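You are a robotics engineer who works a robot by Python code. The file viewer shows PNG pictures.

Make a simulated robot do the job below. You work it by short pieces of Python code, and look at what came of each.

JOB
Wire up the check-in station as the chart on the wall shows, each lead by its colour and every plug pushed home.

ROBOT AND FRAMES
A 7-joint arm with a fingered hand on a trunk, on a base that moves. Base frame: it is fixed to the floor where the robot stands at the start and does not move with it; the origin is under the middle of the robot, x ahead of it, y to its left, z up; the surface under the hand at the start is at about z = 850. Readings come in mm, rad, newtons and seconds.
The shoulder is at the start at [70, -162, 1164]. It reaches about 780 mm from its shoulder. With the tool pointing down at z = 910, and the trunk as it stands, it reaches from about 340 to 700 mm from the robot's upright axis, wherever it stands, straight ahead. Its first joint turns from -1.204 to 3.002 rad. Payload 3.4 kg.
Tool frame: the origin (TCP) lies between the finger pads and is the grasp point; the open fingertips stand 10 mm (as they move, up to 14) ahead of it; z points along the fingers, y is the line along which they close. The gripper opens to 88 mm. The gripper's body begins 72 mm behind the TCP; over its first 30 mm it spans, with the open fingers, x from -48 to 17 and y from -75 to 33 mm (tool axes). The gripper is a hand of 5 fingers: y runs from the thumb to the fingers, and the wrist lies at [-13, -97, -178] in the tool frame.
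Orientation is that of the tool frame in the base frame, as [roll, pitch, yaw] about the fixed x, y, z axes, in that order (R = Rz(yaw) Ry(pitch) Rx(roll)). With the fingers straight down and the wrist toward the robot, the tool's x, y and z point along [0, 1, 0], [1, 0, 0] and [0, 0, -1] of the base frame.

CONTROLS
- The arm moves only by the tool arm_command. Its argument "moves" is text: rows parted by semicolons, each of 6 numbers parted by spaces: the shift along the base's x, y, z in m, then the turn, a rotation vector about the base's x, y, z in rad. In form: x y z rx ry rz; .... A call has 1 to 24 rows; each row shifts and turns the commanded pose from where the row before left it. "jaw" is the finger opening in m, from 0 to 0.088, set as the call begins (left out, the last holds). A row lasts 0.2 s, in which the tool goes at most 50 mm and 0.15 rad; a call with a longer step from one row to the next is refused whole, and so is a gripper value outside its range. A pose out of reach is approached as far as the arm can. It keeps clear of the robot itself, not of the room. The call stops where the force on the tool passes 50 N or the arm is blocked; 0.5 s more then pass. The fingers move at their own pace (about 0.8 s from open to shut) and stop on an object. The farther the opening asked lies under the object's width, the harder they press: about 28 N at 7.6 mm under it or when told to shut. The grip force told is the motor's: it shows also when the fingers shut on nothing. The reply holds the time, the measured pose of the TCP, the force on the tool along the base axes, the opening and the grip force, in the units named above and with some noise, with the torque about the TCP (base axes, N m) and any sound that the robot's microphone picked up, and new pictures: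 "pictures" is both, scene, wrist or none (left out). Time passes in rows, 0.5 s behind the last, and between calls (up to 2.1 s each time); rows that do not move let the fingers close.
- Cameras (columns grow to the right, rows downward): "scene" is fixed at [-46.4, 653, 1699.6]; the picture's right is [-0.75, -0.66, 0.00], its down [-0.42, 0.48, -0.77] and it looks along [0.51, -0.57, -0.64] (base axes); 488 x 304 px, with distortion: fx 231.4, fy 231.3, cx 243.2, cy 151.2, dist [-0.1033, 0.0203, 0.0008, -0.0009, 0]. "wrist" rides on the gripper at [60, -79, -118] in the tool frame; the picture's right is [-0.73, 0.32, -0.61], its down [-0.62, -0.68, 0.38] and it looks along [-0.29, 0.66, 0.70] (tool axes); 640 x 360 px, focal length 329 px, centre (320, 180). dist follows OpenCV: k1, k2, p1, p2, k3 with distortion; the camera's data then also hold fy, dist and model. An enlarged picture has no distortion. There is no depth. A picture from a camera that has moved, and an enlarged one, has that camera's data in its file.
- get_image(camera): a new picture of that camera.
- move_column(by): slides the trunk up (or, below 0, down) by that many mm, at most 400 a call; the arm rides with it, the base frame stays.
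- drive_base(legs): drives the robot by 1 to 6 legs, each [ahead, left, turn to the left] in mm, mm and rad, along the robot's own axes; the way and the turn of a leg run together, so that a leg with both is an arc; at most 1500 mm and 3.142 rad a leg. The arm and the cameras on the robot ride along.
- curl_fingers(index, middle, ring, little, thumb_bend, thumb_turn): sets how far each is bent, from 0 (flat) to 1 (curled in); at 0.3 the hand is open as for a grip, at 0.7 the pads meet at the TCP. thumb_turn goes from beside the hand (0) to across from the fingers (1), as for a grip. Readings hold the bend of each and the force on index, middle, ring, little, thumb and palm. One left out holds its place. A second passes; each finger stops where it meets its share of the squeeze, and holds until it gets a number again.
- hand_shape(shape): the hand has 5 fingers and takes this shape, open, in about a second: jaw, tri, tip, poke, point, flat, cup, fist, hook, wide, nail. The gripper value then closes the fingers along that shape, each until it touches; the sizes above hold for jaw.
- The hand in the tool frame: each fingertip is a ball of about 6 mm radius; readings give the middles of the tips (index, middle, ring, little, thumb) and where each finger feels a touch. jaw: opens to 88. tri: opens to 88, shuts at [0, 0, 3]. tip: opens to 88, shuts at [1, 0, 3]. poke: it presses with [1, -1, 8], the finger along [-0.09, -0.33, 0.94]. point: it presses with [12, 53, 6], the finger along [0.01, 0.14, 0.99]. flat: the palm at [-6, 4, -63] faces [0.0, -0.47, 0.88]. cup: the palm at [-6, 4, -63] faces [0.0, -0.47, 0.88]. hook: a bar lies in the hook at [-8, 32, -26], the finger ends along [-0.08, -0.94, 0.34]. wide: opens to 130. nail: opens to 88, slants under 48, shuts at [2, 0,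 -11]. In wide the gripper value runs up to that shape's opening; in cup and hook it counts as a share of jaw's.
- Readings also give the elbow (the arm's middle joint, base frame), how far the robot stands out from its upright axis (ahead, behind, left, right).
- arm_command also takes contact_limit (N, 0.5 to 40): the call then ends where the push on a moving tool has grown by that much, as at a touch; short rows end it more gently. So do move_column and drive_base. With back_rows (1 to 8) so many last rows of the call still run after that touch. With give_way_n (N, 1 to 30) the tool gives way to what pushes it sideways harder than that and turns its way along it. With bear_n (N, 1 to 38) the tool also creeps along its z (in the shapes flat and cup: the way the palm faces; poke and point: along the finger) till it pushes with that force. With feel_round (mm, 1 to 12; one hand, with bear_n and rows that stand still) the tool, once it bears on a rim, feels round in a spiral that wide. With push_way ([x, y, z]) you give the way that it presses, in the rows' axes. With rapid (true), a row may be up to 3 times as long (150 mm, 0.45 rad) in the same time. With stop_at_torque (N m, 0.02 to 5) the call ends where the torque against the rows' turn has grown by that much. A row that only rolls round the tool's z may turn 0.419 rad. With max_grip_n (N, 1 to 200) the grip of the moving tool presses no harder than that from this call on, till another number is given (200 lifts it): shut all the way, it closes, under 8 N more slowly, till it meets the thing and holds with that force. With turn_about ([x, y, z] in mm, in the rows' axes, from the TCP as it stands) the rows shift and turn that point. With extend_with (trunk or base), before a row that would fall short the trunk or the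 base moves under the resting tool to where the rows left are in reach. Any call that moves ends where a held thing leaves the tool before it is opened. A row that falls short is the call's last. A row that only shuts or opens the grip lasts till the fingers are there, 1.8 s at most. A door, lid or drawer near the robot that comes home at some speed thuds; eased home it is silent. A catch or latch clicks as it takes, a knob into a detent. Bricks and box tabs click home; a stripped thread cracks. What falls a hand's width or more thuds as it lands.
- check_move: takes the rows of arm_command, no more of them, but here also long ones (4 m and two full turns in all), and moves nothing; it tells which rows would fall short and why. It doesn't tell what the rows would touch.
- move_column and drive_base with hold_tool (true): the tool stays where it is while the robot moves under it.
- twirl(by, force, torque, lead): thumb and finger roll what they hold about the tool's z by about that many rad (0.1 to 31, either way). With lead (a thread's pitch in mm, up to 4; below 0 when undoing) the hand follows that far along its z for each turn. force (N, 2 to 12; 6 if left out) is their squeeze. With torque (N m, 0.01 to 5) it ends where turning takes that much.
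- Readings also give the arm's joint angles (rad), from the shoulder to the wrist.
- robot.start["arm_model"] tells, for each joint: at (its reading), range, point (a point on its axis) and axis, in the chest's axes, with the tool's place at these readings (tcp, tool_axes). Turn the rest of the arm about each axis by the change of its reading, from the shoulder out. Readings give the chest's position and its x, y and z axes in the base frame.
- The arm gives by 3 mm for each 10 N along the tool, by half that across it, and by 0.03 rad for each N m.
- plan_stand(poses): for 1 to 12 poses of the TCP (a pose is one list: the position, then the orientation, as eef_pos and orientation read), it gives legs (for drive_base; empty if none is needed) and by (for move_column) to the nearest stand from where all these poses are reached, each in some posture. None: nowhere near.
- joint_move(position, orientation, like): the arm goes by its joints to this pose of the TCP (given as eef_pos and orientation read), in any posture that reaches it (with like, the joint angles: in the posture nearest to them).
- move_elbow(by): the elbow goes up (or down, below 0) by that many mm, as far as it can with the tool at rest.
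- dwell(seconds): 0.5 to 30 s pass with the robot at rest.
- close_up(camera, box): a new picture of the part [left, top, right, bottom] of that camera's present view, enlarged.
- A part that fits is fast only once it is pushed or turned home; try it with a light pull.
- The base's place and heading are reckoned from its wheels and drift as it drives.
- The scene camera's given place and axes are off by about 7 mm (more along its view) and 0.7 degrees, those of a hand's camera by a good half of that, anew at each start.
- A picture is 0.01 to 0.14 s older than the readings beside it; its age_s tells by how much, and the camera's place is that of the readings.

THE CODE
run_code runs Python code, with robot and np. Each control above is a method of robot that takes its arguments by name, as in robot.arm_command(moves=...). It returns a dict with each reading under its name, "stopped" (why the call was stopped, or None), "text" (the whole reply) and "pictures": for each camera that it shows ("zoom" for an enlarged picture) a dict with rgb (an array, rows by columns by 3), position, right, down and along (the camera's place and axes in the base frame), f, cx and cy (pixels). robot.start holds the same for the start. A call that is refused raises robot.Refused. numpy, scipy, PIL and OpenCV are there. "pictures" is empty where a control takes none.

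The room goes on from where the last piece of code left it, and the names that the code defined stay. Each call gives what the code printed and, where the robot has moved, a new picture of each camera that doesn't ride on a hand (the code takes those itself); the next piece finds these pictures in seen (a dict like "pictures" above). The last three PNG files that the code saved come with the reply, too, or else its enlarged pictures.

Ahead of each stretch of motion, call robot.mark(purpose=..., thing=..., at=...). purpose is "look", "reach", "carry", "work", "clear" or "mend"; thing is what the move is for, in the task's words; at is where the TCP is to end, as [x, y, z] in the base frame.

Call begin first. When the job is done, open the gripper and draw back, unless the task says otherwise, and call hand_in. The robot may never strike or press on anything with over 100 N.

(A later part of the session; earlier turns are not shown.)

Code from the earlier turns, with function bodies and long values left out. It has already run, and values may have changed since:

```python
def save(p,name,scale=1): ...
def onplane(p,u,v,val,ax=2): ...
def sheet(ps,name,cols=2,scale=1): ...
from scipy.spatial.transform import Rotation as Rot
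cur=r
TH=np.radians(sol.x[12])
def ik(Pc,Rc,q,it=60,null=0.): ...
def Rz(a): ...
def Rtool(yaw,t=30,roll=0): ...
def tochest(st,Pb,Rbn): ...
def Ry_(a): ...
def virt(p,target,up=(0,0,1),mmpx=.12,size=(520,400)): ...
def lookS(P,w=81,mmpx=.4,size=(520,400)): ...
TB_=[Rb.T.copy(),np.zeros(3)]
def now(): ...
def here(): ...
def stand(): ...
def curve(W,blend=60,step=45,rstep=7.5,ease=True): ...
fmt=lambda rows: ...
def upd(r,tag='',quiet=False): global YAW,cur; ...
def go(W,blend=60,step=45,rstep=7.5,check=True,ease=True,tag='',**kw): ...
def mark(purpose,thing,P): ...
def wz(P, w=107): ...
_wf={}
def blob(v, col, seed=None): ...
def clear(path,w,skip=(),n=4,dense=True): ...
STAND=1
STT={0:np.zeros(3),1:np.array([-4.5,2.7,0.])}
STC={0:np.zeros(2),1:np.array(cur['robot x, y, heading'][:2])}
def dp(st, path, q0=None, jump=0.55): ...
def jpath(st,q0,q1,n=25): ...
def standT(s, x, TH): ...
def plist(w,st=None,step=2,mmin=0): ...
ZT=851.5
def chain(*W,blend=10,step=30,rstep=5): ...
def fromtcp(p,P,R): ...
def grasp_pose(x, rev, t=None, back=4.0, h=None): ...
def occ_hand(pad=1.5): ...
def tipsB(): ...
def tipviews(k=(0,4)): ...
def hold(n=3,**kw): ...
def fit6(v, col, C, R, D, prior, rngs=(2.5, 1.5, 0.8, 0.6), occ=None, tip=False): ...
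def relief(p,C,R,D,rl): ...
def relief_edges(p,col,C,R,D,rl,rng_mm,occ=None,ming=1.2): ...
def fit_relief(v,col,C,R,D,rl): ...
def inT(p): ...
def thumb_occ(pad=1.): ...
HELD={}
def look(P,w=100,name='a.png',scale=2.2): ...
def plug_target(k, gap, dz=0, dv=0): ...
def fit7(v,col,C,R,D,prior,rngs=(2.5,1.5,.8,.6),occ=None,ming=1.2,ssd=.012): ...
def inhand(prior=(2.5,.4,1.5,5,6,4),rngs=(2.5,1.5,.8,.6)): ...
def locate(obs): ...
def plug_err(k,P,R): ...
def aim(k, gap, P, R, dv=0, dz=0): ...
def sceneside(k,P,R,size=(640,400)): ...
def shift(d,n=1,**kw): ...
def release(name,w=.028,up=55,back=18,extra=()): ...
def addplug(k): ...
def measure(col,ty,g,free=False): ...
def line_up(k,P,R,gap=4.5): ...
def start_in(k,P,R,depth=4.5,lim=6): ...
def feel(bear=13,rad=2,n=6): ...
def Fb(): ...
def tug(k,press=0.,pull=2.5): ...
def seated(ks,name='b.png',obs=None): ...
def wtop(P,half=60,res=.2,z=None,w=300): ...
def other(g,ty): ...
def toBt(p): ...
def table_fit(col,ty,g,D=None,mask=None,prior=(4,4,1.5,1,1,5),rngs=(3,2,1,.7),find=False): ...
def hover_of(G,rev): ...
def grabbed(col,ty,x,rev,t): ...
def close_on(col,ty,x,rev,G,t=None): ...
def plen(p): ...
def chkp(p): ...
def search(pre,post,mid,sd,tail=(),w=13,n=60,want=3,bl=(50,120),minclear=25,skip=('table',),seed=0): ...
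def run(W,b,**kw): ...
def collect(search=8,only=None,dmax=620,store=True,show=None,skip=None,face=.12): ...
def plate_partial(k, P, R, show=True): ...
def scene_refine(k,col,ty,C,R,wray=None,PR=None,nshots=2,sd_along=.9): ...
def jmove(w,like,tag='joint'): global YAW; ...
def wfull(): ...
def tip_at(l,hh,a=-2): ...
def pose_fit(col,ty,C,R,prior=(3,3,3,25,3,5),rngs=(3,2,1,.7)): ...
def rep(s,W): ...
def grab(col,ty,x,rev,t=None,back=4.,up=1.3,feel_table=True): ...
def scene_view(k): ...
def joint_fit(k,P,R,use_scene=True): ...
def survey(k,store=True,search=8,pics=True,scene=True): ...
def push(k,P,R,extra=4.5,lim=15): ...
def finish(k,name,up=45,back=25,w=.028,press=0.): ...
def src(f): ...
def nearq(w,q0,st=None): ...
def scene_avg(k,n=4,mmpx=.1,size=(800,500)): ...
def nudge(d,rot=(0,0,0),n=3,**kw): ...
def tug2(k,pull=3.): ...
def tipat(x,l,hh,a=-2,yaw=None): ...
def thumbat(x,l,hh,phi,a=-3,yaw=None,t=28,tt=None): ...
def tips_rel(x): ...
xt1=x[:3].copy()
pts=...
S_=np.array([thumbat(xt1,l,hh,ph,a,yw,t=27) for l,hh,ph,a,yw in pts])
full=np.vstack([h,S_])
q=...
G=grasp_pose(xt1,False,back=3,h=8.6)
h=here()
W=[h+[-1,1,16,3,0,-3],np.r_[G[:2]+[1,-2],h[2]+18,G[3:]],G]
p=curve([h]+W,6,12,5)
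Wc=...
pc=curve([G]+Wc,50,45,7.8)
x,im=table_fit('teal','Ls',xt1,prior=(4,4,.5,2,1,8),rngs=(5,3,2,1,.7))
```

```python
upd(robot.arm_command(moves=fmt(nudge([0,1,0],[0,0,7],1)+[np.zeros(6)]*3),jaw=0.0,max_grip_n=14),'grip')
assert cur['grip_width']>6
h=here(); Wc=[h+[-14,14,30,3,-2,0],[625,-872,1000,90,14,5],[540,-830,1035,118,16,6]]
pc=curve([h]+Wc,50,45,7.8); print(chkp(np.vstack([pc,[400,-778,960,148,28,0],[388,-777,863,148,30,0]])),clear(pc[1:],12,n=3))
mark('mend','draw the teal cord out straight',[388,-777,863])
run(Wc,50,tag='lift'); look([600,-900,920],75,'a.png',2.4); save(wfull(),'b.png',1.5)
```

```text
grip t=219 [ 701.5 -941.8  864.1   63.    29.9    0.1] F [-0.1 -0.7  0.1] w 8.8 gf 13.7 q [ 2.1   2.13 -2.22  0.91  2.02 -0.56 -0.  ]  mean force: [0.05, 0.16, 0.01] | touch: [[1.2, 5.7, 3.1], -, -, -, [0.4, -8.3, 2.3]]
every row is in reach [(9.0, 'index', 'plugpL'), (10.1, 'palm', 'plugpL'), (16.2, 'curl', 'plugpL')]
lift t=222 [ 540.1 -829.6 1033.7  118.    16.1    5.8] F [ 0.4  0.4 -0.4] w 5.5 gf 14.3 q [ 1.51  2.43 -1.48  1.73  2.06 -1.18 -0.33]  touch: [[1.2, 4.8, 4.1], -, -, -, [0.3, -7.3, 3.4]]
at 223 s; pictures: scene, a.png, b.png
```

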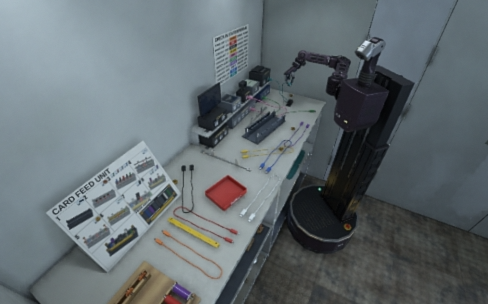

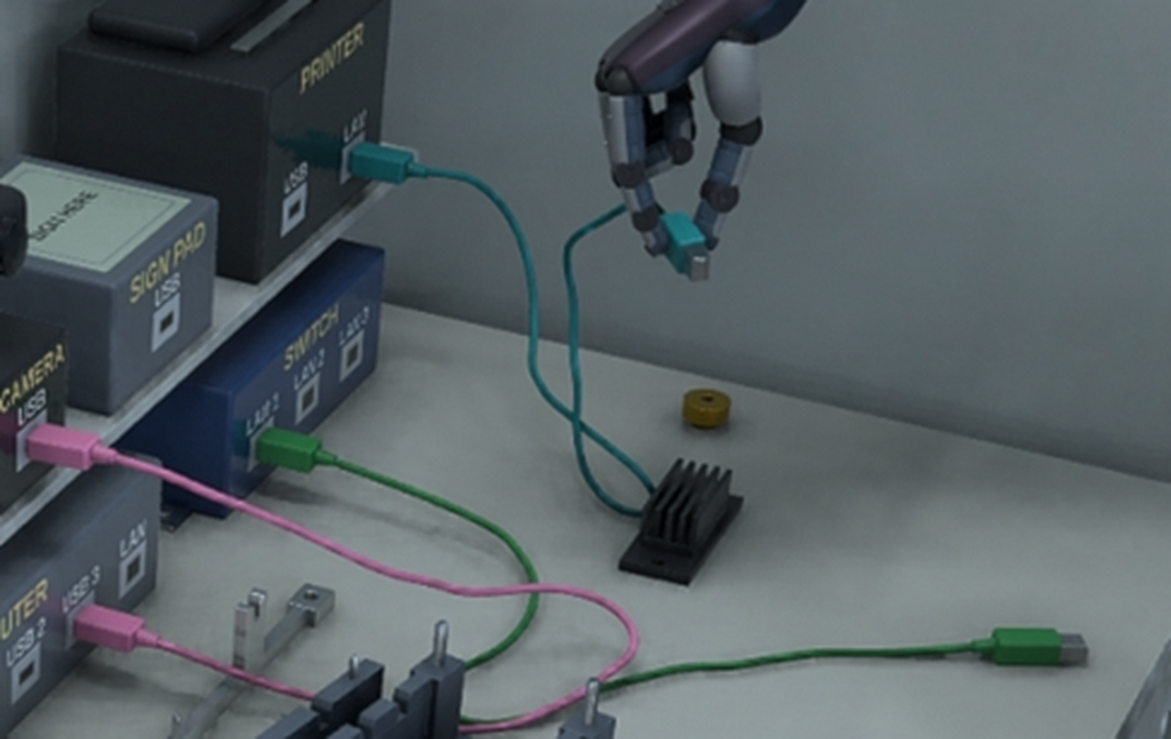

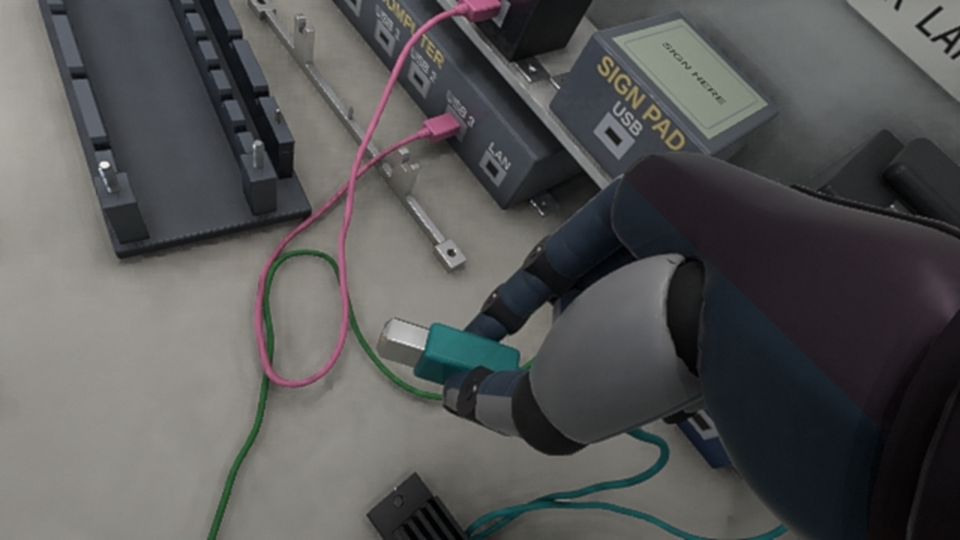

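```python
P,R=now(); ims=[]; C0=P+R@np.array([1,-1,3.])+Rz(124)[:,0]*5
for ro in (60,90,120):
    Cc,Rc,im=pose_fit('teal','L',C0,Rz(124)@Rot.from_euler('y',10,degrees=True).as_matrix()@Rot.from_euler('x',ro,degrees=True).as_matrix(),prior=(3,1.5,2,15,12,8),rngs=(5,3,2,1,.7)); ims.append(im)
    print('  ball in plug',Rc.T@(P+R@(np.array(cur['fingertips'])[[0,4]].mean(0))-Cc))
ims.append(lookS(C0,40,.14,(640,400))); sheet(ims,'b.png',2,.9); print(cur['fingertips'])
```

```text
plug [ 535.23 -828.96 1036.07] rpy [ 43.69   7.73 125.26] err 0.048 n 73
  ball in plug [-0.27 -4.61 -2.5 ]
plug [ 536.64 -828.53 1031.98] rpy [ 93.03   7.66 125.18] err 0.056 n 74
  ball in plug [-0.36 -0.88  0.25]
plug [ 540.65 -826.92 1022.6 ] rpy [122.75   7.3  124.51] err 0.112 n 70
  ball in plug [-0.62  5.02 -7.99]
[[2.4, 7.4, 4.6], [-6.8, -1.9, -49.4], [-21.5, -3.8, -55.8], [-31.3, -5.6, -58.3], [0.2, -11.4, 1.9]]
at 223 s; pictures: b.png
```

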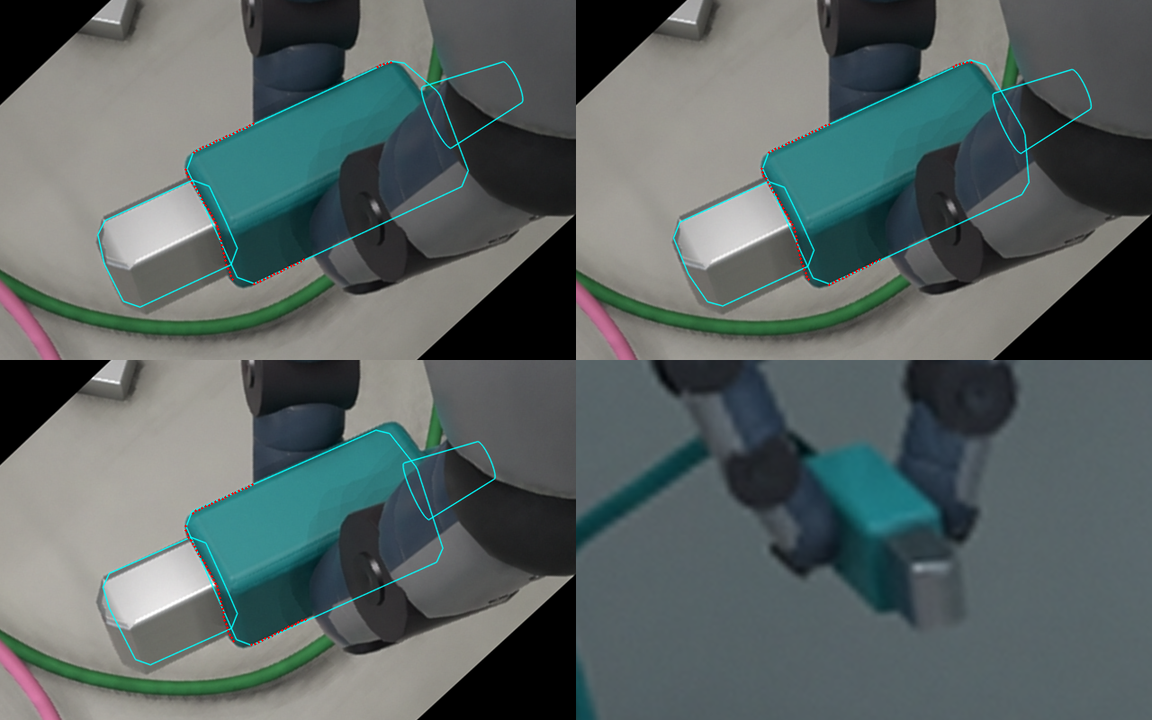

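```python
def qtrack(path,q=None,st=None):
    q=np.array(cur['joint angles']) if q is None else q; out=[]
    for w in path:
        o=ik(*tochest(st or stand(),w[:3],Rtool(*w[3:])),q); q=np.array(o[0] if isinstance(o,tuple) else o); out.append(q)
    return np.array(out)
h=here()
for pos,yw in (((388,-777),148),((388,-777),132),((400,-765),135),((395,-770),120)):
    E=np.array([*pos,863,yw,25,0.]); pc=curve([h,[430,-785,1000,yw-5,22,2],E],50,45,7.8)
    for ph in (22,-22):
        ex=np.array([E+[0,0,8,0,0,ph/2],E+[0,0,8,0,0,ph],E+[0,0,8,0,0,ph/2],E]); full=np.vstack([pc,ex]); Q=qtrack(full)
        print(pos,yw,ph,chkp(full)[:90],Q[-3].round(2),Q[-1].round(2))
```

```text
(388, -777) 148 22 every row is in reach [ 1.05  2.26 -2.03  2.02  2.27 -0.69 -0.86] [ 1.44  2.47 -2.22  1.87  2.46 -0.89 -1.31]
(388, -777) 148 -22 every row is in reach [ 1.62  2.56 -2.31  1.67  2.74 -1.15 -1.72] [ 1.33  2.4  -2.25  1.87  2.62 -0.82 -1.45]
(388, -777) 132 22 would fall short: row 3, 4 (row 3: joint 2, 5 at its end (1 is at the shoulder); short by  [ 0.81  2.24 -2.04  2.04  2.74 -0.45 -1.08] [ 1.29  2.48 -2.3   1.94  2.78 -0.63 -1.44]
(388, -777) 132 -22 would fall short: row 3, 4, 10, 11 (row 3: joint 2, 5 at its end (1 is at the shoulder); s [ 1.58  2.57 -2.35  1.72  2.86 -0.94 -1.69] [ 1.27  2.46 -2.3   1.94  2.84 -0.62 -1.49]
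(400, -765) 135 22 would fall short: row 3 (row 3: joint 2, 5 at its end (1 is at the shoulder); short by 22. [ 0.76  2.19 -1.97  2.04  2.74 -0.45 -1.07] [ 1.27  2.41 -2.27  1.94  2.8  -0.62 -1.45]
(400, -765) 135 -22 would fall short: row 3, 10 (row 3: joint 2, 5 at its end (1 is at the shoulder); short by [ 1.58  2.57 -2.35  1.76  2.86 -0.92 -1.7 ] [ 1.27  2.41 -2.27  1.94  2.81 -0.61 -1.46]
(395, -770) 120 22 would fall short: row 2, 3, 4, 5, 6, 7, 8, 9, 10, 11, 12 (row 2: joint 2, 6 at its end (1  [ 0.82  2.26 -2.07  2.08  2.86 -0.35 -1.02] [ 1.31  2.54 -2.32  2.03  2.82 -0.46 -1.35]
(395, -770) 120 -22 would fall short: row 2, 3, 4, 5, 6, 7, 8, 9, 10, 11, 12 (row 2: joint 2, 6 at its end (1  [ 1.46  2.57 -2.42  1.86  2.86 -0.68 -1.85] [ 1.3   2.53 -2.32  2.03  2.86 -0.45 -1.39]
at 223 s; pictures: scene
```

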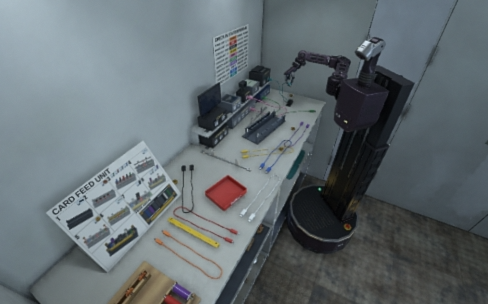

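```python
for pos,yw in (((395,-772),150),((395,-772),160),((405,-768),158),((395,-772),170)):
    E=np.array([*pos,863,yw,25,0.]); pc=curve([h,[440,-790,1010,yw-12,22,2],E],50,45,7.8)
    ex=np.array([E+[0,0,8,0,0,11],E+[0,0,8,0,0,22],E+[0,0,8,0,0,11],E+[0,0,0,0,5,0]])
    back=curve([E,E+[0,0,55,0,5,0],[470,-815,1000,140,18,9],[565,-855,1020,90,10,7],[660,-885,960,30,22,2],[680,-950,910,0,30,0],[718,-953,879,0,30,0]],50,90,15,False)[1:]
    full=np.vstack([pc[::2],ex,back]); Q=qtrack(np.vstack([pc,ex]))
    print(pos,yw,len(full),chkp(full)[:150],Q[-3].round(2),Q[-1].round(2))
```

```text
(395, -772) 150 21 would fall short: row 20 (row 20: joint 1, 5 at its end (1 is at the shoulder); short by 18.0 mm and 0.052 rad; another posture of the arm reaches the [ 0.98  2.22 -1.99  2.01  2.32 -0.67 -0.91] [ 1.41  2.36 -2.24  1.79  2.57 -0.95 -1.36]
(395, -772) 160 23 would fall short: row 22 (row 22: joint 1, 5 at its end (1 is at the shoulder); short by 21.0 mm and 0.052 rad; another posture of the arm reaches the [ 1.61  2.39 -2.06  2.01  1.83 -1.21 -0.68] [ 1.79  2.5  -2.14  1.76  2.13 -1.34 -1.12]
(405, -768) 158 21 would fall short: row 20 (row 20: joint 1, 5 at its end (1 is at the shoulder); short by 17.0 mm and 0.035 rad; another posture of the arm reaches the [ 1.59  2.35 -2.06  1.99  1.85 -1.18 -0.66] [ 1.79  2.47 -2.15  1.75  2.15 -1.3  -1.09]
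(395, -772) 170 23 would fall short: row 22 (row 22: joint 1, 5 at its end (1 is at the shoulder); short by 20.0 mm and 0.052 rad; another posture of the arm reaches the [ 1.51  2.3  -2.06  2.01  1.86 -1.18 -0.81] [ 1.71  2.37 -2.18  1.74  2.2  -1.33 -1.26]
at 223 s; pictures: scene
```

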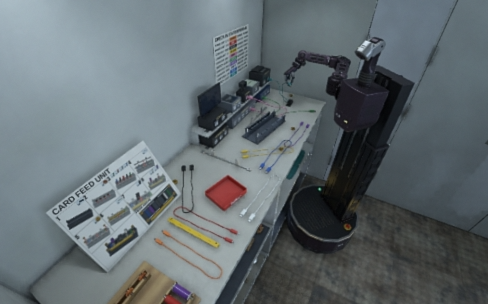

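```python
q0=np.array(cur['joint angles']); Eh=np.array([398,-772,930,155,25,0.])
for ql in ([.35,2.05,-1.87,1.65,.33,1.12,.85],[.9,2.2,-2.05,1.7,-.1,1.1,1.25]):
    q1,m=nearq(Eh,np.array(ql)); J=jpath(stand(),q0,q1,9); print(q1,m); print(J.round()); print(clear(J[:,:6],12,n=2))
    E=Eh-[0,0,67,0,0,0]; back=curve([E,E+[0,0,55,0,5,0],[470,-815,1000,140,18,9],[565,-855,1020,90,10,7],[660,-885,960,30,22,2],[680,-950,910,0,30,0],[718,-953,879,0,30,0]],50,90,15,False)
    print(chkp(np.vstack([J[:,:6],back])))
```

```text
[ 0.32  2.21 -1.88  1.94  0.41  0.93  0.88] 0.35739721834656324
[[ 539. -826. 1035.  118.   16.    6.  234. -925. 1198.]
 [ 573. -856. 1012.  108.    3.    6.  246. -921. 1227.]
 [ 602. -878. 1000.  105.   -8.    2.  260. -914. 1253.]
 [ 622. -882.  992.  108.  -16.   -3.  276. -905. 1276.]
 [ 627. -868.  979.  117.  -19.   -6.  293. -894. 1295.]
 [ 610. -839.  960.  127.  -17.   -6.  312. -881. 1311.]
 [ 564. -807.  937.  138.   -9.   -5.  331. -867. 1322.]
 [ 490. -783.  922.  148.    5.   -3.  350. -853. 1330.]
 [ 398. -772.  931.  155.   25.    0.  369. -838. 1334.]]
[(51.7, 'ttip', 'sink'), (54.6, 'thumb', 'sink')]
would fall short: row 21 (row 21: joint 1, 5 at its end (1 is at the shoulder); short by 20.0 mm and 0.052 rad; another posture of the arm reaches the last pose; with extend_with the robot looks for a place from which the rows are in reach)
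[ 0.79  2.32 -1.97  1.94 -0.08  0.87  1.35] 0.24357639291984245
[[ 539. -826. 1035.  118.   16.    6.  234. -925. 1198.]
 [ 575. -863. 1011.  105.    3.    5.  240. -923. 1215.]
 [ 606. -890. 1003.   99.   -7.   -2.  246. -920. 1232.]
 [ 630. -895. 1003.  102.  -14.  -10.  253. -916. 1247.]
 [ 639. -876. 1000.  111.  -17.  -16.  261. -912. 1262.]
 [ 624. -838.  985.  122.  -15.  -17.  269. -906. 1275.]
 [ 576. -799.  961.  134.   -7.  -15.  278. -900. 1288.]
 [ 498. -773.  937.  145.    7.   -9.  287. -894. 1299.]
 [ 398. -772.  931.  155.   25.    0.  297. -886. 1309.]]
[(73.0, 'ttip', 'sink'), (74.6, 'thumb', 'sink')]
would fall short: row 21 (row 21: joint 1, 5 at its end (1 is at the shoulder); short by 19.0 mm and 0.052 rad; another posture of the arm reaches the last pose; with extend_with the robot looks for a place from which the rows are in reach)
at 223 s; pictures: scene
```

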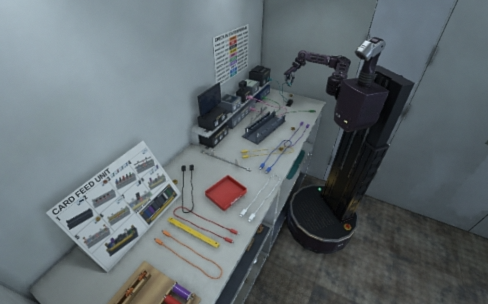

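```python
E=np.array([395,-772,864.5,150,25,0.])
Wc=[[440,-790,1025,140,22,2],E+[2,-1,45,0,0,0],E+[0,0,6,0,0,0]]
run(Wc,50,tag='lay'); look([560,-870,900],85,'a.png',2.4)
P,R=now(); C0=P+R@np.array([0,-1.5,3.])
Cc,Rc,im=pose_fit('teal','Ls',C0,Rz(156),prior=(3,1.5,1,8,10,8),rngs=(5,3,2,1,.7)); sheet([im,wfull()],'b.png',2); print(cur['fingertips'])
```

```text
lay t=226 [ 393.4 -773.1  871.4  149.8   25.2    0.1] F [ 0.3 -0.3 -0.6] w 5.5 gf 14.1 q [ 1.36  2.41 -2.2   1.88  2.53 -0.86 -1.36]  touch: [[0.9, 4.6, 4.0], -, -, -, [1.0, -8.4, 2.9]]
plug [ 389.2  -772.08  868.31] rpy [  0.98  -4.02 151.28] err 0.036 n 76
[[2.4, 7.4, 4.6], [-6.8, -1.9, -49.4], [-21.5, -3.8, -55.8], [-31.3, -5.6, -58.3], [1.3, -12.3, 2.3]]
at 226 s; pictures: scene, a.png, b.png
```

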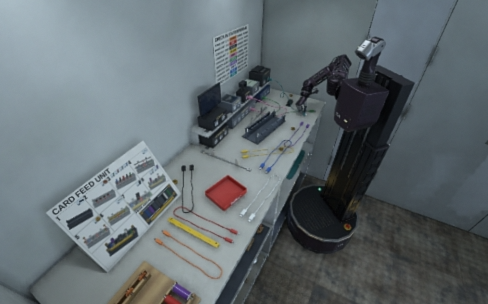

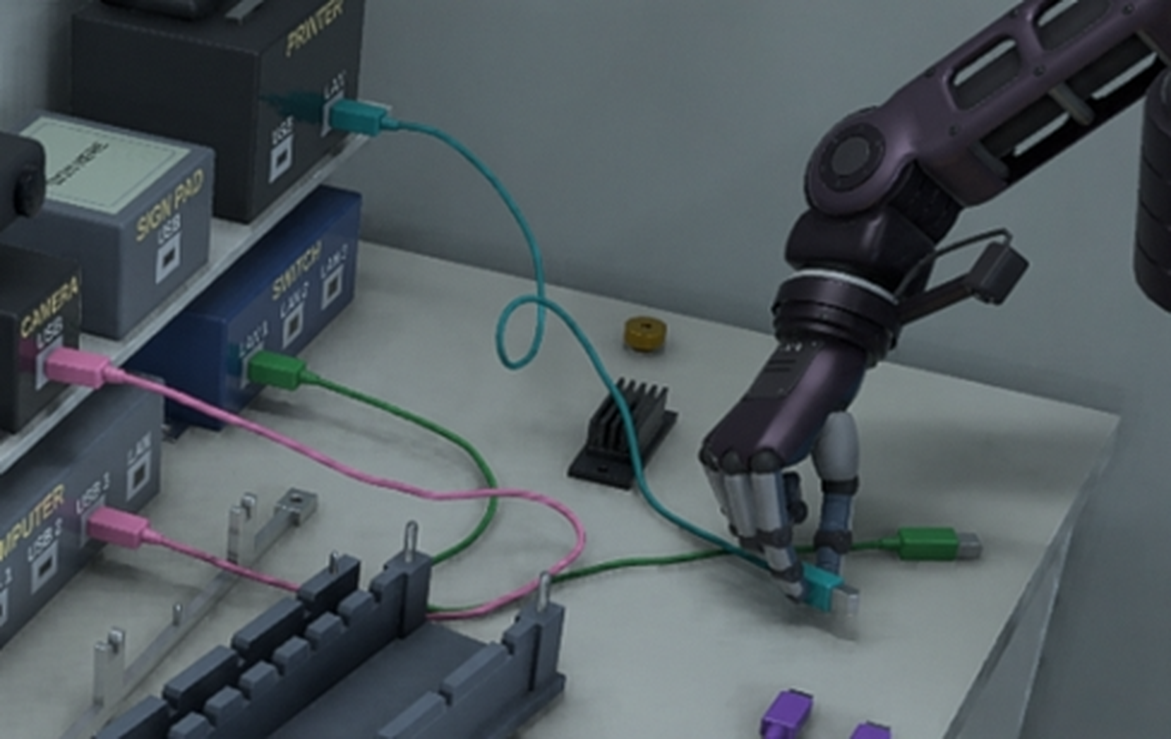

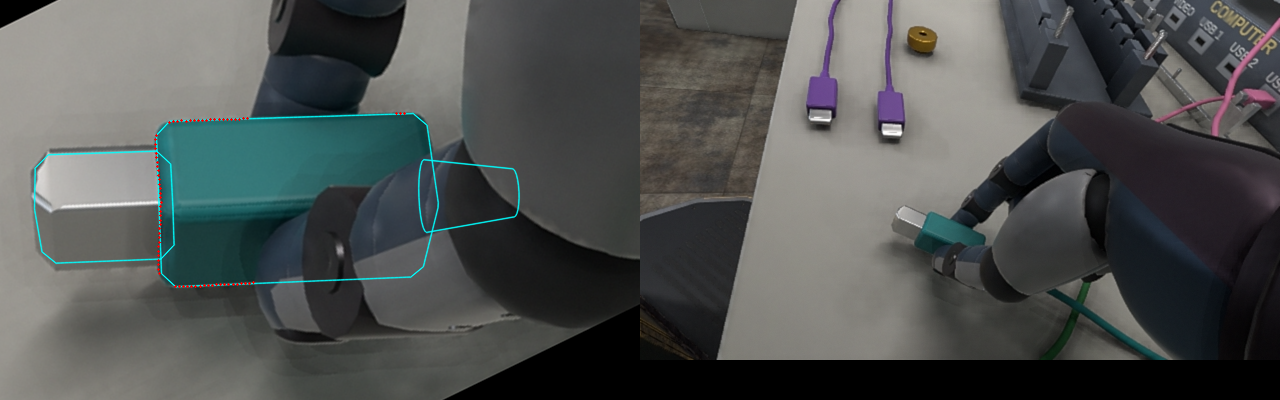

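```python
shift([0,0,-8.2],2)
upd(robot.arm_command(moves=fmt([np.zeros(6)]*3+nudge([0,0,22],n=2)),jaw=.040),'let go')
C0=np.array([389,-772,858.]); v=virt(toBt(wz(C0,260)),C0,mmpx=.16,size=(640,400)); sheet([v,lookS(C0,40,.2,(640,400))],'b.png',2); look([560,-870,900],85,'a.png',2.4)
```

```text
t=227 [ 395.9 -773.3  862.3  149.8   25.2    0.2] F [ 0.7  0.6 -0.6] w 5.5 gf 14.2 q [ 1.39  2.4  -2.22  1.87  2.52 -0.85 -1.36]  touch: [[0.5, 4.3, 4.3], -, -, -, [0.5, -8.0, 3.6]]
let go t=229 [ 396.1 -771.7  885.1  149.8   25.     0.2] F [-0.3  0.8 -0.5] w 40.3 gf 0.1 q [ 1.33  2.43 -2.15  1.92  2.53 -0.87 -1.33]
at 229 s; pictures: scene, b.png, a.png
```

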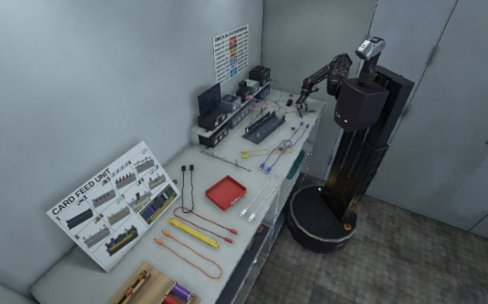

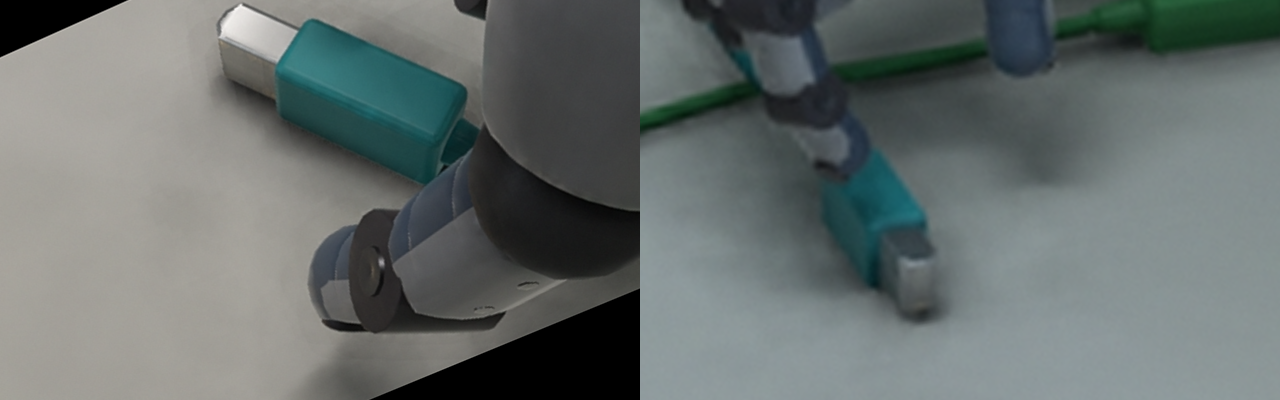

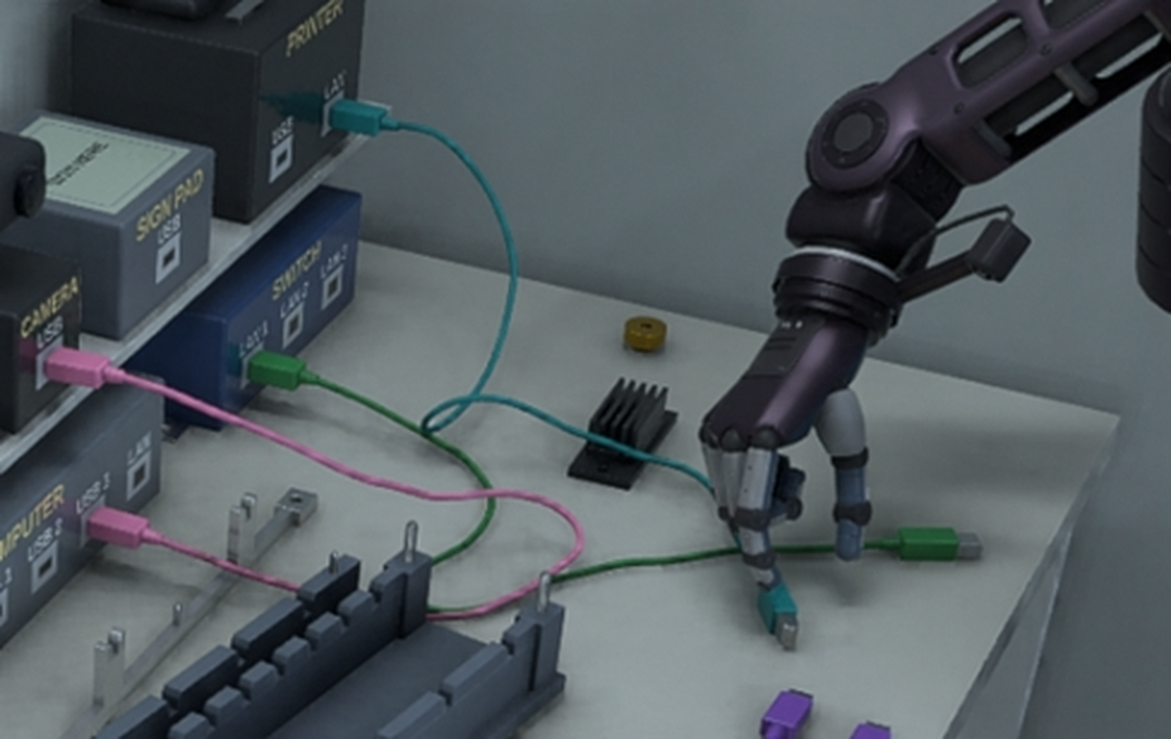

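```python
v['tgt']=C0; Cb=onplane(v,*blob(v,'teal'),ZT+8); print(Cb)
x,im=table_fit('teal','Ls',(*Cb[:2],128),prior=(4,4,.5,3,1,10),rngs=(5,3,2,1,.7)); xt1=x[:3].copy(); tips_rel(x); sheet([im,wfull()],'b.png',2)
TI=np.array([.3,14.,3.1])
def strokeR(x,yaw,t=27):
    pre=[thumbat(x,17,27,-5,-3,yaw,t,TI),thumbat(x,17.5,13,-7,-3,yaw,t,TI)]
    pts=[(13.5,12.6,-8),(10.5,13.7,-10),(7,16.3,-13),(3.5,18.4,-15),(-.5,19.8,-17),(-4.5,20.6,-19),(-8,21,-21),(-11,21,-22),(-14.5,20.3,-22),(-17,19.3,-21)]
    return pre,np.array([thumbat(x,l,hh,ph,-3,yaw,t,TI) for l,hh,ph in pts])
for yw in (xt1[2],xt1[2]+8,xt1[2]+15):
    pre,S_=strokeR(xt1,yw); full=np.vstack([here()]+pre+[S_]); print(round(yw),chkp(full)[:120],qtrack(full)[[2,-1]].round(2).tolist(),clear(full,16,n=2))
```

```text
[ 404.85 -760.34  859.5 ]
plug [ 405.02 -760.5   121.53] z -0.9 tilt [-1.91  0.16] err 0.024 n 131
index [ 8.6 -8.4 30.2] thumb [-16.5  38.2  31.3]
122 would fall short: row 1, 2, 3, 4, 5, 6, 7, 8, 9, 10, 11, 12 (row 1: joint 2, 5 at its end (1 is at the shoulder); short  [[1.32, 2.57, -2.4, 1.93, 2.86, -0.6, -1.7], [1.61, 2.57, -2.35, 1.8, 2.86, -0.73, -1.55]] [(22.7, 'curl', 'table'), (52.7, 'palm', 'table')]
130 would fall short: row 5, 6, 7, 8, 9, 10, 11, 12 (row 5: joint 2, 5 at its end (1 is at the shoulder); short by 4.0 mm an [[1.4, 2.57, -2.35, 1.87, 2.85, -0.74, -1.56], [1.61, 2.57, -2.35, 1.75, 2.86, -0.87, -1.63]] [(22.7, 'curl', 'table'), (52.7, 'palm', 'table')]
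137 would fall short: row 9, 10 (row 9: joint 2, 5 at its end (1 is at the shoulder); short by 3.0 mm and 0.035 rad; another [[1.47, 2.57, -2.3, 1.82, 2.67, -0.87, -1.46], [1.61, 2.55, -2.35, 1.72, 2.86, -0.96, -1.69]] [(22.7, 'curl', 'table'), (52.7, 'palm', 'table')]
at 229 s; pictures: scene, b.png
```

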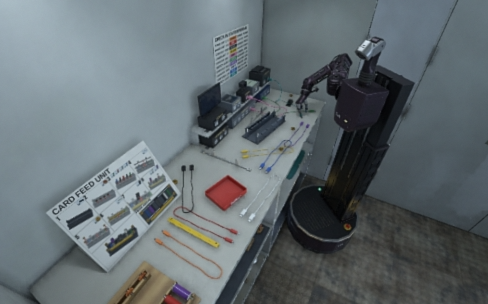

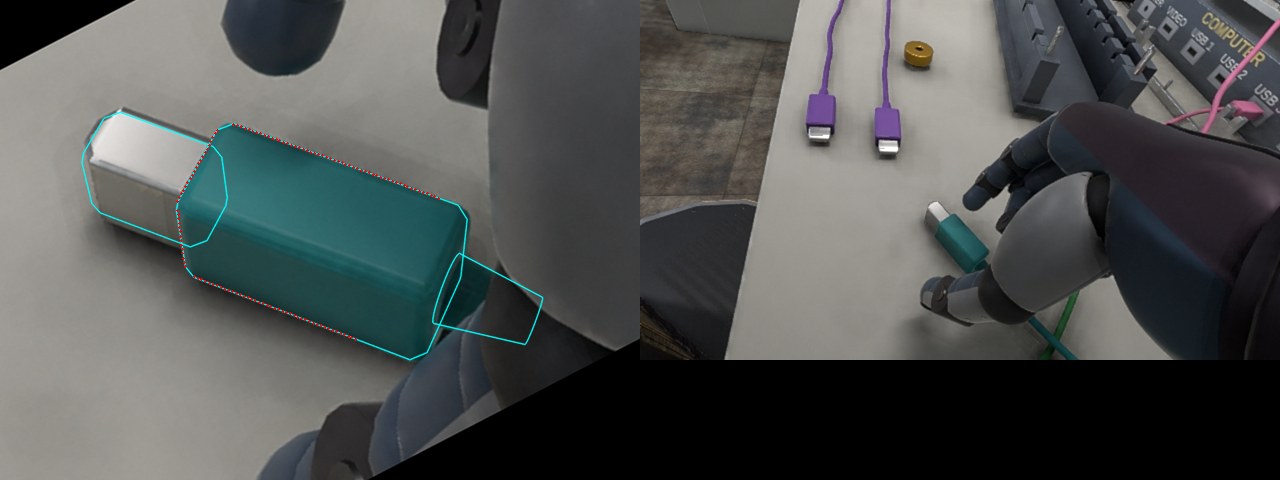

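```python
pre,S_=strokeR(xt1,xt1[2]); Hs=pre[0]+[0,0,45,0,0,0]; print(Hs); plist(Hs,mmin=.15)
print(rep(stand(),[Hs]+pre+list(S_)))
h=here(); Lf=h+[0,0,40,-10,0,0]; q0=qtrack([Lf])[0]
for ql in ([.5,2.2,-2.05,2,.2,.5,1.1],[1.,2.3,-2.2,2,-.2,.5,1.5]):
    q1,m=nearq(Hs,np.array(ql)); J=jpath(stand(),q0,q1,9); print(q1,m); print(J.round()); print(clear(J[:,:6],30,n=2))
    print(qtrack(np.vstack(pre+[S_]),q1)[[1,-1]].round(2))
```

```text
[ 380.89 -780.79  924.6   121.53   27.     -5.  ]
[ 0.6   2.28 -2.3   2.06 -2.3  -0.91 -2.42] 0.26 [ 317. -872. 1326.]
[ 0.72  2.35 -2.31  2.06 -2.43 -0.82 -2.3 ] 0.21 [ 287. -883. 1324.]
[ 0.14  2.07 -2.19  2.06 -2.01 -1.23 -2.65] 0.19 [ 400. -832. 1308.]
[ 0.32  2.14 -2.25  2.06 -2.09 -1.12 -2.59] 0.30 [ 374. -846. 1318.]
[ 0.47  2.21 -2.29  2.06 -2.19 -1.01 -2.51] 0.28 [ 346. -860. 1324.]
[ 0.6   2.28 -2.3   2.06  0.84  0.91  0.73] 0.26 [ 317. -872. 1326.]
[ 0.72  2.35 -2.31  2.06  0.71  0.82  0.85] 0.21 [ 287. -883. 1324.]
[ 0.14  2.07 -2.19  2.06  1.13  1.23  0.49] 0.19 [ 400. -832. 1308.]
[ 0.32  2.14 -2.25  2.06  1.05  1.12  0.55] 0.30 [ 374. -846. 1318.]
[ 0.47  2.21 -2.29  2.06  0.96  1.01  0.63] 0.28 [ 346. -860. 1324.]
(0.05, [0.6, 2.3, -2.3, 2.1, 0.8, 0.9, 0.7])
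[ 0.83  2.43 -2.3   2.06  0.55  0.74  0.99] 0.13805039095232807
[[ 396. -772.  925.  140.   25.    0.  199. -918. 1250.]
 [ 400. -814.  895.  130.   17.   12.  206. -916. 1260.]
 [ 410. -852.  879.  120.    7.   16.  213. -914. 1270.]
 [ 427. -877.  876.  112.   -2.   13.  220. -911. 1279.]
 [ 443. -886.  880.  109.   -5.    7.  227. -908. 1288.]
 [ 453. -875.  889.  110.   -4.    0.  234. -904. 1296.]
 [ 449. -849.  899.  113.    3.   -5.  242. -900. 1304.]
 [ 425. -814.  910.  117.   13.   -7.  250. -896. 1312.]
 [ 381. -781.  925.  122.   27.   -5.  258. -892. 1318.]]
[(33.6, 'index', 'sink'), (33.8, 'itip', 'sink')]
[[ 1.09  2.34 -2.51  1.93  0.56  0.71  0.89]
 [ 1.32  2.41 -2.55  1.87  0.51  0.8   0.85]]
[ 0.94  2.5  -2.28  2.06  0.36  0.69  1.17] 0.06552687920827127
[[ 396. -772.  925.  140.   25.    0.  199. -918. 1250.]
 [ 400. -815.  895.  130.   17.   12.  202. -917. 1258.]
 [ 412. -854.  880.  119.    6.   15.  206. -915. 1265.]
 [ 430. -879.  878.  111.   -2.   12.  209. -913. 1273.]
 [ 449. -887.  884.  108.   -5.    5.  213. -910. 1280.]
 [ 459. -875.  894.  109.   -3.   -2.  217. -908. 1288.]
 [ 455. -847.  905.  112.    3.   -7.  220. -905. 1295.]
 [ 429. -812.  914.  116.   14.   -8.  224. -903. 1301.]
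 [ 381. -781.  925.  122.   27.   -5.  229. -900. 1308.]]
[(28.5, 'itip', 'sink'), (29.4, 'index', 'sink')]
[[ 1.18  2.42 -2.48  1.93  0.35  0.65  1.07]
 [ 1.38  2.48 -2.51  1.87  0.34  0.75  0.98]]
at 229 s; pictures: none, as the robot has not moved
```

```python
st=stand(); HELD.update(col='teal',ty='L',rev=False,t=30,C=Rtool(0,30).T@np.array([4,0,-.9])+[0,0,2.6],R=Rtool(0,30).T)
L3p=[plug_target('L3',26,34),plug_target('L3',4),plug_target('L3',-14)]
for z in (1184,1240,1290,1340,1400):
    s=(*st[:3],z); a=dp(s,np.vstack([Hs]+pre+[S_])); q,V=a; o=[]
    for br in (q[:,4]>1.6,np.abs(q[:,4])<1.6,q[:,4]<-1.6):
        i=np.argmax(np.where(br,V,-9)); o.append((round(V[i],2),q[i].round(1).tolist()))
    print(z,o,'\n    L3',rep(s,L3p))
```

```text
1184 [(np.float64(0.04), [-1.1, 0.1, 1.4, 2.1, 1.9, -1.4, -0.6]), (np.float64(0.05), [0.6, 2.3, -2.3, 2.1, 0.8, 0.9, 0.7]), (np.float64(0.03), [0.6, 2.3, -2.3, 2.1, -2.3, -0.9, -2.4])] 
    L3 (0.66, [1.2, 0.7, 1.9, 1.5, -0.8, -0.8, 0.1])
1240 [(np.float64(0.07), [-1.0, 0.1, 1.3, 2.0, 1.8, -1.3, -0.7]), (np.float64(0.07), [-1.0, 0.1, 1.3, 2.0, -1.3, 1.3, 2.4]), (np.float64(-0.1), [0.8, 2.2, -2.5, 2.0, -2.2, -0.9, -2.5])] 
    L3 (0.63, [0.9, 0.6, 1.9, 1.4, -0.7, -0.8, 0.3])
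1290 [(np.float64(0.14), [-1.0, 0.1, 1.2, 1.8, 1.8, -1.3, -0.8]), (np.float64(0.14), [-1.0, 0.1, 1.2, 1.8, -1.3, 1.3, 2.3]), (np.float64(-0.02), [2.1, 1.5, 2.0, 1.8, -1.7, -1.4, -2.8])] 
    L3 (0.65, [0.6, 0.5, 1.9, 1.3, -0.6, -0.8, 0.6])
1340 [(np.float64(0.18), [-0.9, 0.1, 1.1, 1.7, 1.8, -1.2, -1.0]), (np.float64(0.18), [-0.9, 0.1, 1.1, 1.7, -1.4, 1.2, 2.2]), (np.float64(0.08), [2.4, 1.6, 1.8, 1.7, -1.7, -1.3, -2.8])] 
    L3 (0.48, [-0.6, 1.0, 0.4, 1.1, 0.3, -0.9, 2.4])
1400 [(np.float64(0.27), [-0.9, 0.2, 1.0, 1.5, 1.8, -1.1, -1.1]), (np.float64(0.27), [-0.9, 0.2, 1.0, 1.5, -1.3, 1.1, 2.0]), (np.float64(0.21), [-0.5, 1.3, -1.4, 1.5, -1.7, -1.2, -2.7])] 
    L3 None
at 229 s; pictures: none, as the robot has not moved
```

```python
def branchV(s,path,q0):
    a=dp(s,path)
    if a is None: return None
    q,V=a; d=np.abs(q-q0).max(1); i=np.argmax(np.where(d<1.1,V,-9)); j=V.argmax(); return (round(float(V[i]),2),q[i].round(1).tolist(),round(float(V[j]),2),q[j].round(1).tolist())
q0=np.array(cur['joint angles'])
for s in [(50,-559,47.6,1184),(50,-559,47.6,1120),(50,-559,47.6,1070),(50,-559,25,1184),(50,-559,10,1184),(-30,-600,47.6,1184),(-40,-700,47.6,1184),(20,-720,47.6,1184),(20,-700,25,1184)]:
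    for dy in (0,14):
        pre,S_=strokeR(xt1,xt1[2]+dy); print(s,dy,branchV(s,np.vstack(pre+[S_[::2],S_[-1]]),q0))
```

```text
(50, -559, 47.6, 1184) 0 (-0.15, [1.3, 2.6, -2.3, 2.0, 2.9, -0.6, -1.5], 0.06, [-1.0, 0.1, 1.3, 2.0, 1.8, -1.3, -0.7])
(50, -559, 47.6, 1184) 14 (-0.03, [1.3, 2.5, -2.3, 1.9, 2.8, -0.8, -1.6], 0.11, [0.7, 2.1, -2.3, 1.9, 0.7, 0.9, 0.7])
(50, -559, 47.6, 1120) 0 (-0.2, [1.1, 2.7, -2.1, 2.1, 3.0, -0.7, -1.4], 0.16, [0.5, 2.3, -2.3, 2.1, -2.3, -0.9, -2.4])
(50, -559, 47.6, 1120) 14 (-0.08, [1.1, 2.6, -2.1, 2.0, 2.9, -0.9, -1.5], 0.24, [0.5, 2.3, -2.2, 2.0, -2.5, -1.0, -2.3])
(50, -559, 47.6, 1070) 0 (-0.25, [1.0, 2.8, -2.0, 2.1, 3.0, -0.8, -1.4], 0.2, [0.2, 2.4, -2.2, 2.1, -2.2, -1.2, -2.4])
(50, -559, 47.6, 1070) 14 (-0.13, [1.0, 2.7, -2.0, 2.0, 3.0, -0.9, -1.5], 0.21, [0.2, 2.3, -2.1, 2.0, -2.4, -1.2, -2.4])
(50, -559, 25, 1184) 0 (0.15, [1.3, 2.2, -2.2, 2.1, 2.7, -0.4, -1.2], 0.39, [-0.0, 2.0, -1.4, 2.1, -2.1, -0.7, -2.6])
(50, -559, 25, 1184) 14 (0.16, [1.3, 2.1, -2.1, 2.0, 2.7, -0.6, -1.3], 0.5, [-0.4, 2.0, -1.1, 2.0, 0.9, 0.8, 0.6])
(50, -559, 10, 1184) 0 (-1.0, [0.5, 1.8, -1.4, 2.1, 3.0, -0.3, -1.4], 0.37, [-0.7, 2.2, -0.6, 2.1, 1.3, 0.7, 0.5])
(50, -559, 10, 1184) 14 (-1.0, [0.4, 1.7, -1.1, 2.0, 2.8, -0.5, -1.3], 0.37, [-0.7, 1.1, 0.5, 2.0, 1.9, -1.0, -0.6])
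(-30, -600, 47.6, 1184) 0 (0.02, [1.4, 2.4, -2.2, 2.0, 2.8, -0.5, -1.3], 0.3, [0.4, 2.0, -2.0, 2.0, -2.0, -0.9, -2.5])
(-30, -600, 47.6, 1184) 14 (0.11, [1.4, 2.3, -2.2, 1.8, 2.7, -0.7, -1.2], 0.32, [0.3, 2.0, -1.9, 1.8, -2.2, -0.9, -2.4])
(-40, -700, 47.6, 1184) 0 (-1.0, [1.3, 2.2, -2.2, 2.2, 2.8, -0.1, -1.1], 0.3, [-0.2, 2.0, -1.4, 2.2, 1.6, 0.8, 0.4])
(-40, -700, 47.6, 1184) 14 (-1.0, [1.2, 2.1, -2.1, 2.1, 3.0, -0.3, -1.4], 0.44, [-0.3, 2.0, -1.3, 2.1, 1.3, 0.8, 0.5])
(20, -720, 47.6, 1184) 0 (-1.0, [1.2, 2.2, -2.3, 2.4, 2.0, 0.2, -0.4], 0.11, [0.0, 1.9, -1.6, 2.4, 1.8, 0.8, 0.0])
(20, -720, 47.6, 1184) 14 (-1.0, [1.3, 2.2, -2.2, 2.3, 2.7, -0.2, -1.2], 0.22, [-0.1, 2.0, -1.4, 2.3, 1.5, 0.8, 0.2])
(20, -700, 25, 1184) 0 (-1.0, [0.8, 1.7, -1.7, 2.4, 2.9, 0.2, -1.2], -0.06, [-1.0, 2.3, -0.5, 2.4, 1.9, 0.9, 0.1])
(20, -700, 25, 1184) 14 (-1.0, [0.4, 1.7, -1.3, 2.3, 2.5, -0.1, -0.8], 0.01, [-1.0, 2.3, -0.5, 2.3, 1.6, 0.8, 0.3])
at 229 s; pictures: none, as the robot has not moved
```

```python
print(rep((42,-563,27,1184),L3p))
def newstand(guess=None):
    global STAND
    prev=STT[STAND].copy(); T_old=(TB_[0].copy(),TB_[1].copy()); STAND+=1; STC[STAND]=np.array(cur['robot x, y, heading'][:2])
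    c=np.r_[STC[STAND],0]; R0=Rot.from_euler('z',-TH).as_matrix(); d=(T_old[0]@c+T_old[1])-R0@c
    STT[STAND]=np.array([d[0],d[1],prev[2]]) if guess is None else np.array(guess,float); TB_[0],TB_[1]=standT(STAND,STT[STAND],TH); _wf.clear()
mark('mend','room for the arm at the teal plug',here())
hd=stand()[2]; d=Rz(hd-10).T@np.array([-10,-4,0.])
r=upd(robot.drive_base(legs=[[float(d[0]),float(d[1]),float(np.radians(-20))]],hold_tool=True),'turn'); newstand(); print(np.round(stand(),1),STT[STAND])
x,im=table_fit('teal','Ls',xt1,prior=(6,6,.5,3,1,10),find=True,rngs=(5,3,2,1,.7)); xt1=x[:3].copy(); tips_rel(x); sheet([im,wfull()],'b.png',2)
for yw in (xt1[2],xt1[2]+6,xt1[2]+12):
    pre,S_=strokeR(xt1,yw); full=np.vstack([here()]+pre+[S_]); print(round(yw),chkp(full)[:120],qtrack(full)[[2,-1]].round(2).tolist(),clear(full,16,n=2))
```

```text
(0.63, [1.5, 0.2, 1.9, 1.5, -1.0, -0.5, 0.2])
turn t=232 [ 395.  -771.7  884.1  149.6   24.9    0. ] F [ 0.3  0.1 -0.3] w 40.3 gf 0.1 q [ 1.29  1.96 -1.96  1.99  2.4  -0.76 -1.06]  
[  39.5 -561.3   27.5 1184.5] [-4.48  4.89 -3.4 ]
plug [ 403.69 -760.95  121.3 ] z -0.9 tilt [-2.96  0.05] err 0.020 n 130
index [ 8.9 -8.8 29.2] thumb [-16.2  37.7  30.2]
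121 every row is in reach [[1.49, 2.23, -2.28, 2.06, 2.59, -0.46, -1.16], [1.8, 2.33, -2.42, 1.99, 2.63, -0.55, -1.34]] [(22.7, 'curl', 'table'), (52.7, 'palm', 'table')]
127 every row is in reach [[1.48, 2.18, -2.26, 2.01, 2.6, -0.55, -1.22], [1.79, 2.26, -2.42, 1.93, 2.68, -0.64, -1.41]] [(22.7, 'curl', 'table'), (52.7, 'palm', 'table')]
133 every row is in reach [[1.47, 2.13, -2.25, 1.96, 2.61, -0.63, -1.26], [1.78, 2.18, -2.42, 1.87, 2.72, -0.73, -1.47]] [(22.7, 'curl', 'table'), (52.7, 'palm', 'table')]
at 233 s; pictures: scene, b.png
```

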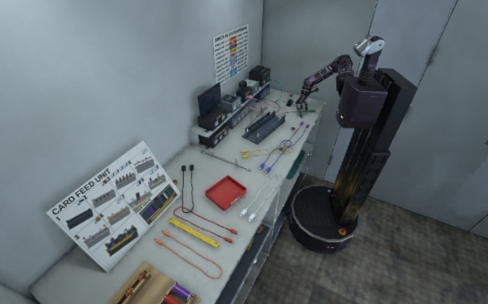

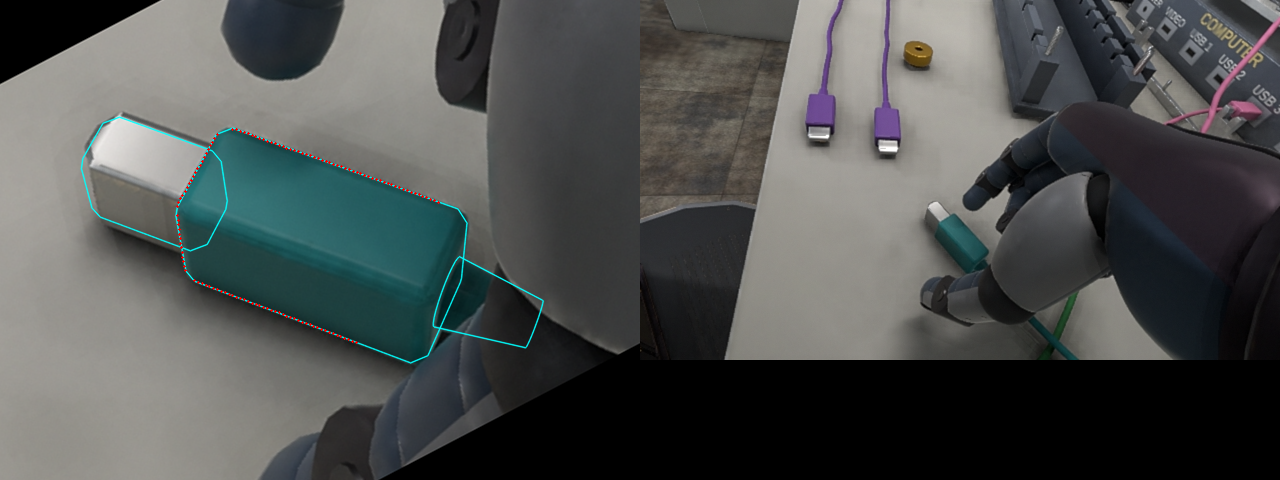

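```python
Y=xt1[2]+3; pre,S_=strokeR(xt1,Y,24); pre[1][2]+=.6
mark('mend','roll the teal plug into the pinch',S_[-1])
go([pre[0]+[0,0,3,0,0,0],pre[1]],blend=6,step=12,jaw=.0155,max_grip_n=18,tag='set')
x,im=table_fit('teal','Ls',xt1,prior=(4,4,.5,3,1,8),rngs=(5,3,2,1,.7)); tips_rel(x); print(cur['fingertips']); sheet([im,lookS(np.r_[xt1[:2],865],40,.25,(640,480))],'b.png',2)
```

```text
set t=234 [ 377.8 -783.   866.2  124.3   24.    -7. ] F [ 0.7 -0.1  0.2] w 13.9 gf 0.0 q [ 1.47  2.22 -2.25  2.1   2.5  -0.43 -1.12]  
plug [ 402.92 -762.27  121.06] z -0.8 tilt [-7.98 -0.02] err 0.027 n 88
index [-3.5 18.8 12.7] thumb [-4.1 45.4 10.9]
[[-1.0, 13.2, 3.5], [-7.5, -3.2, -38.4], [-21.2, -5.9, -46.9], [-29.7, -7.6, -52.4], [0.4, -13.5, 2.6]]
at 234 s; pictures: scene, b.png
```

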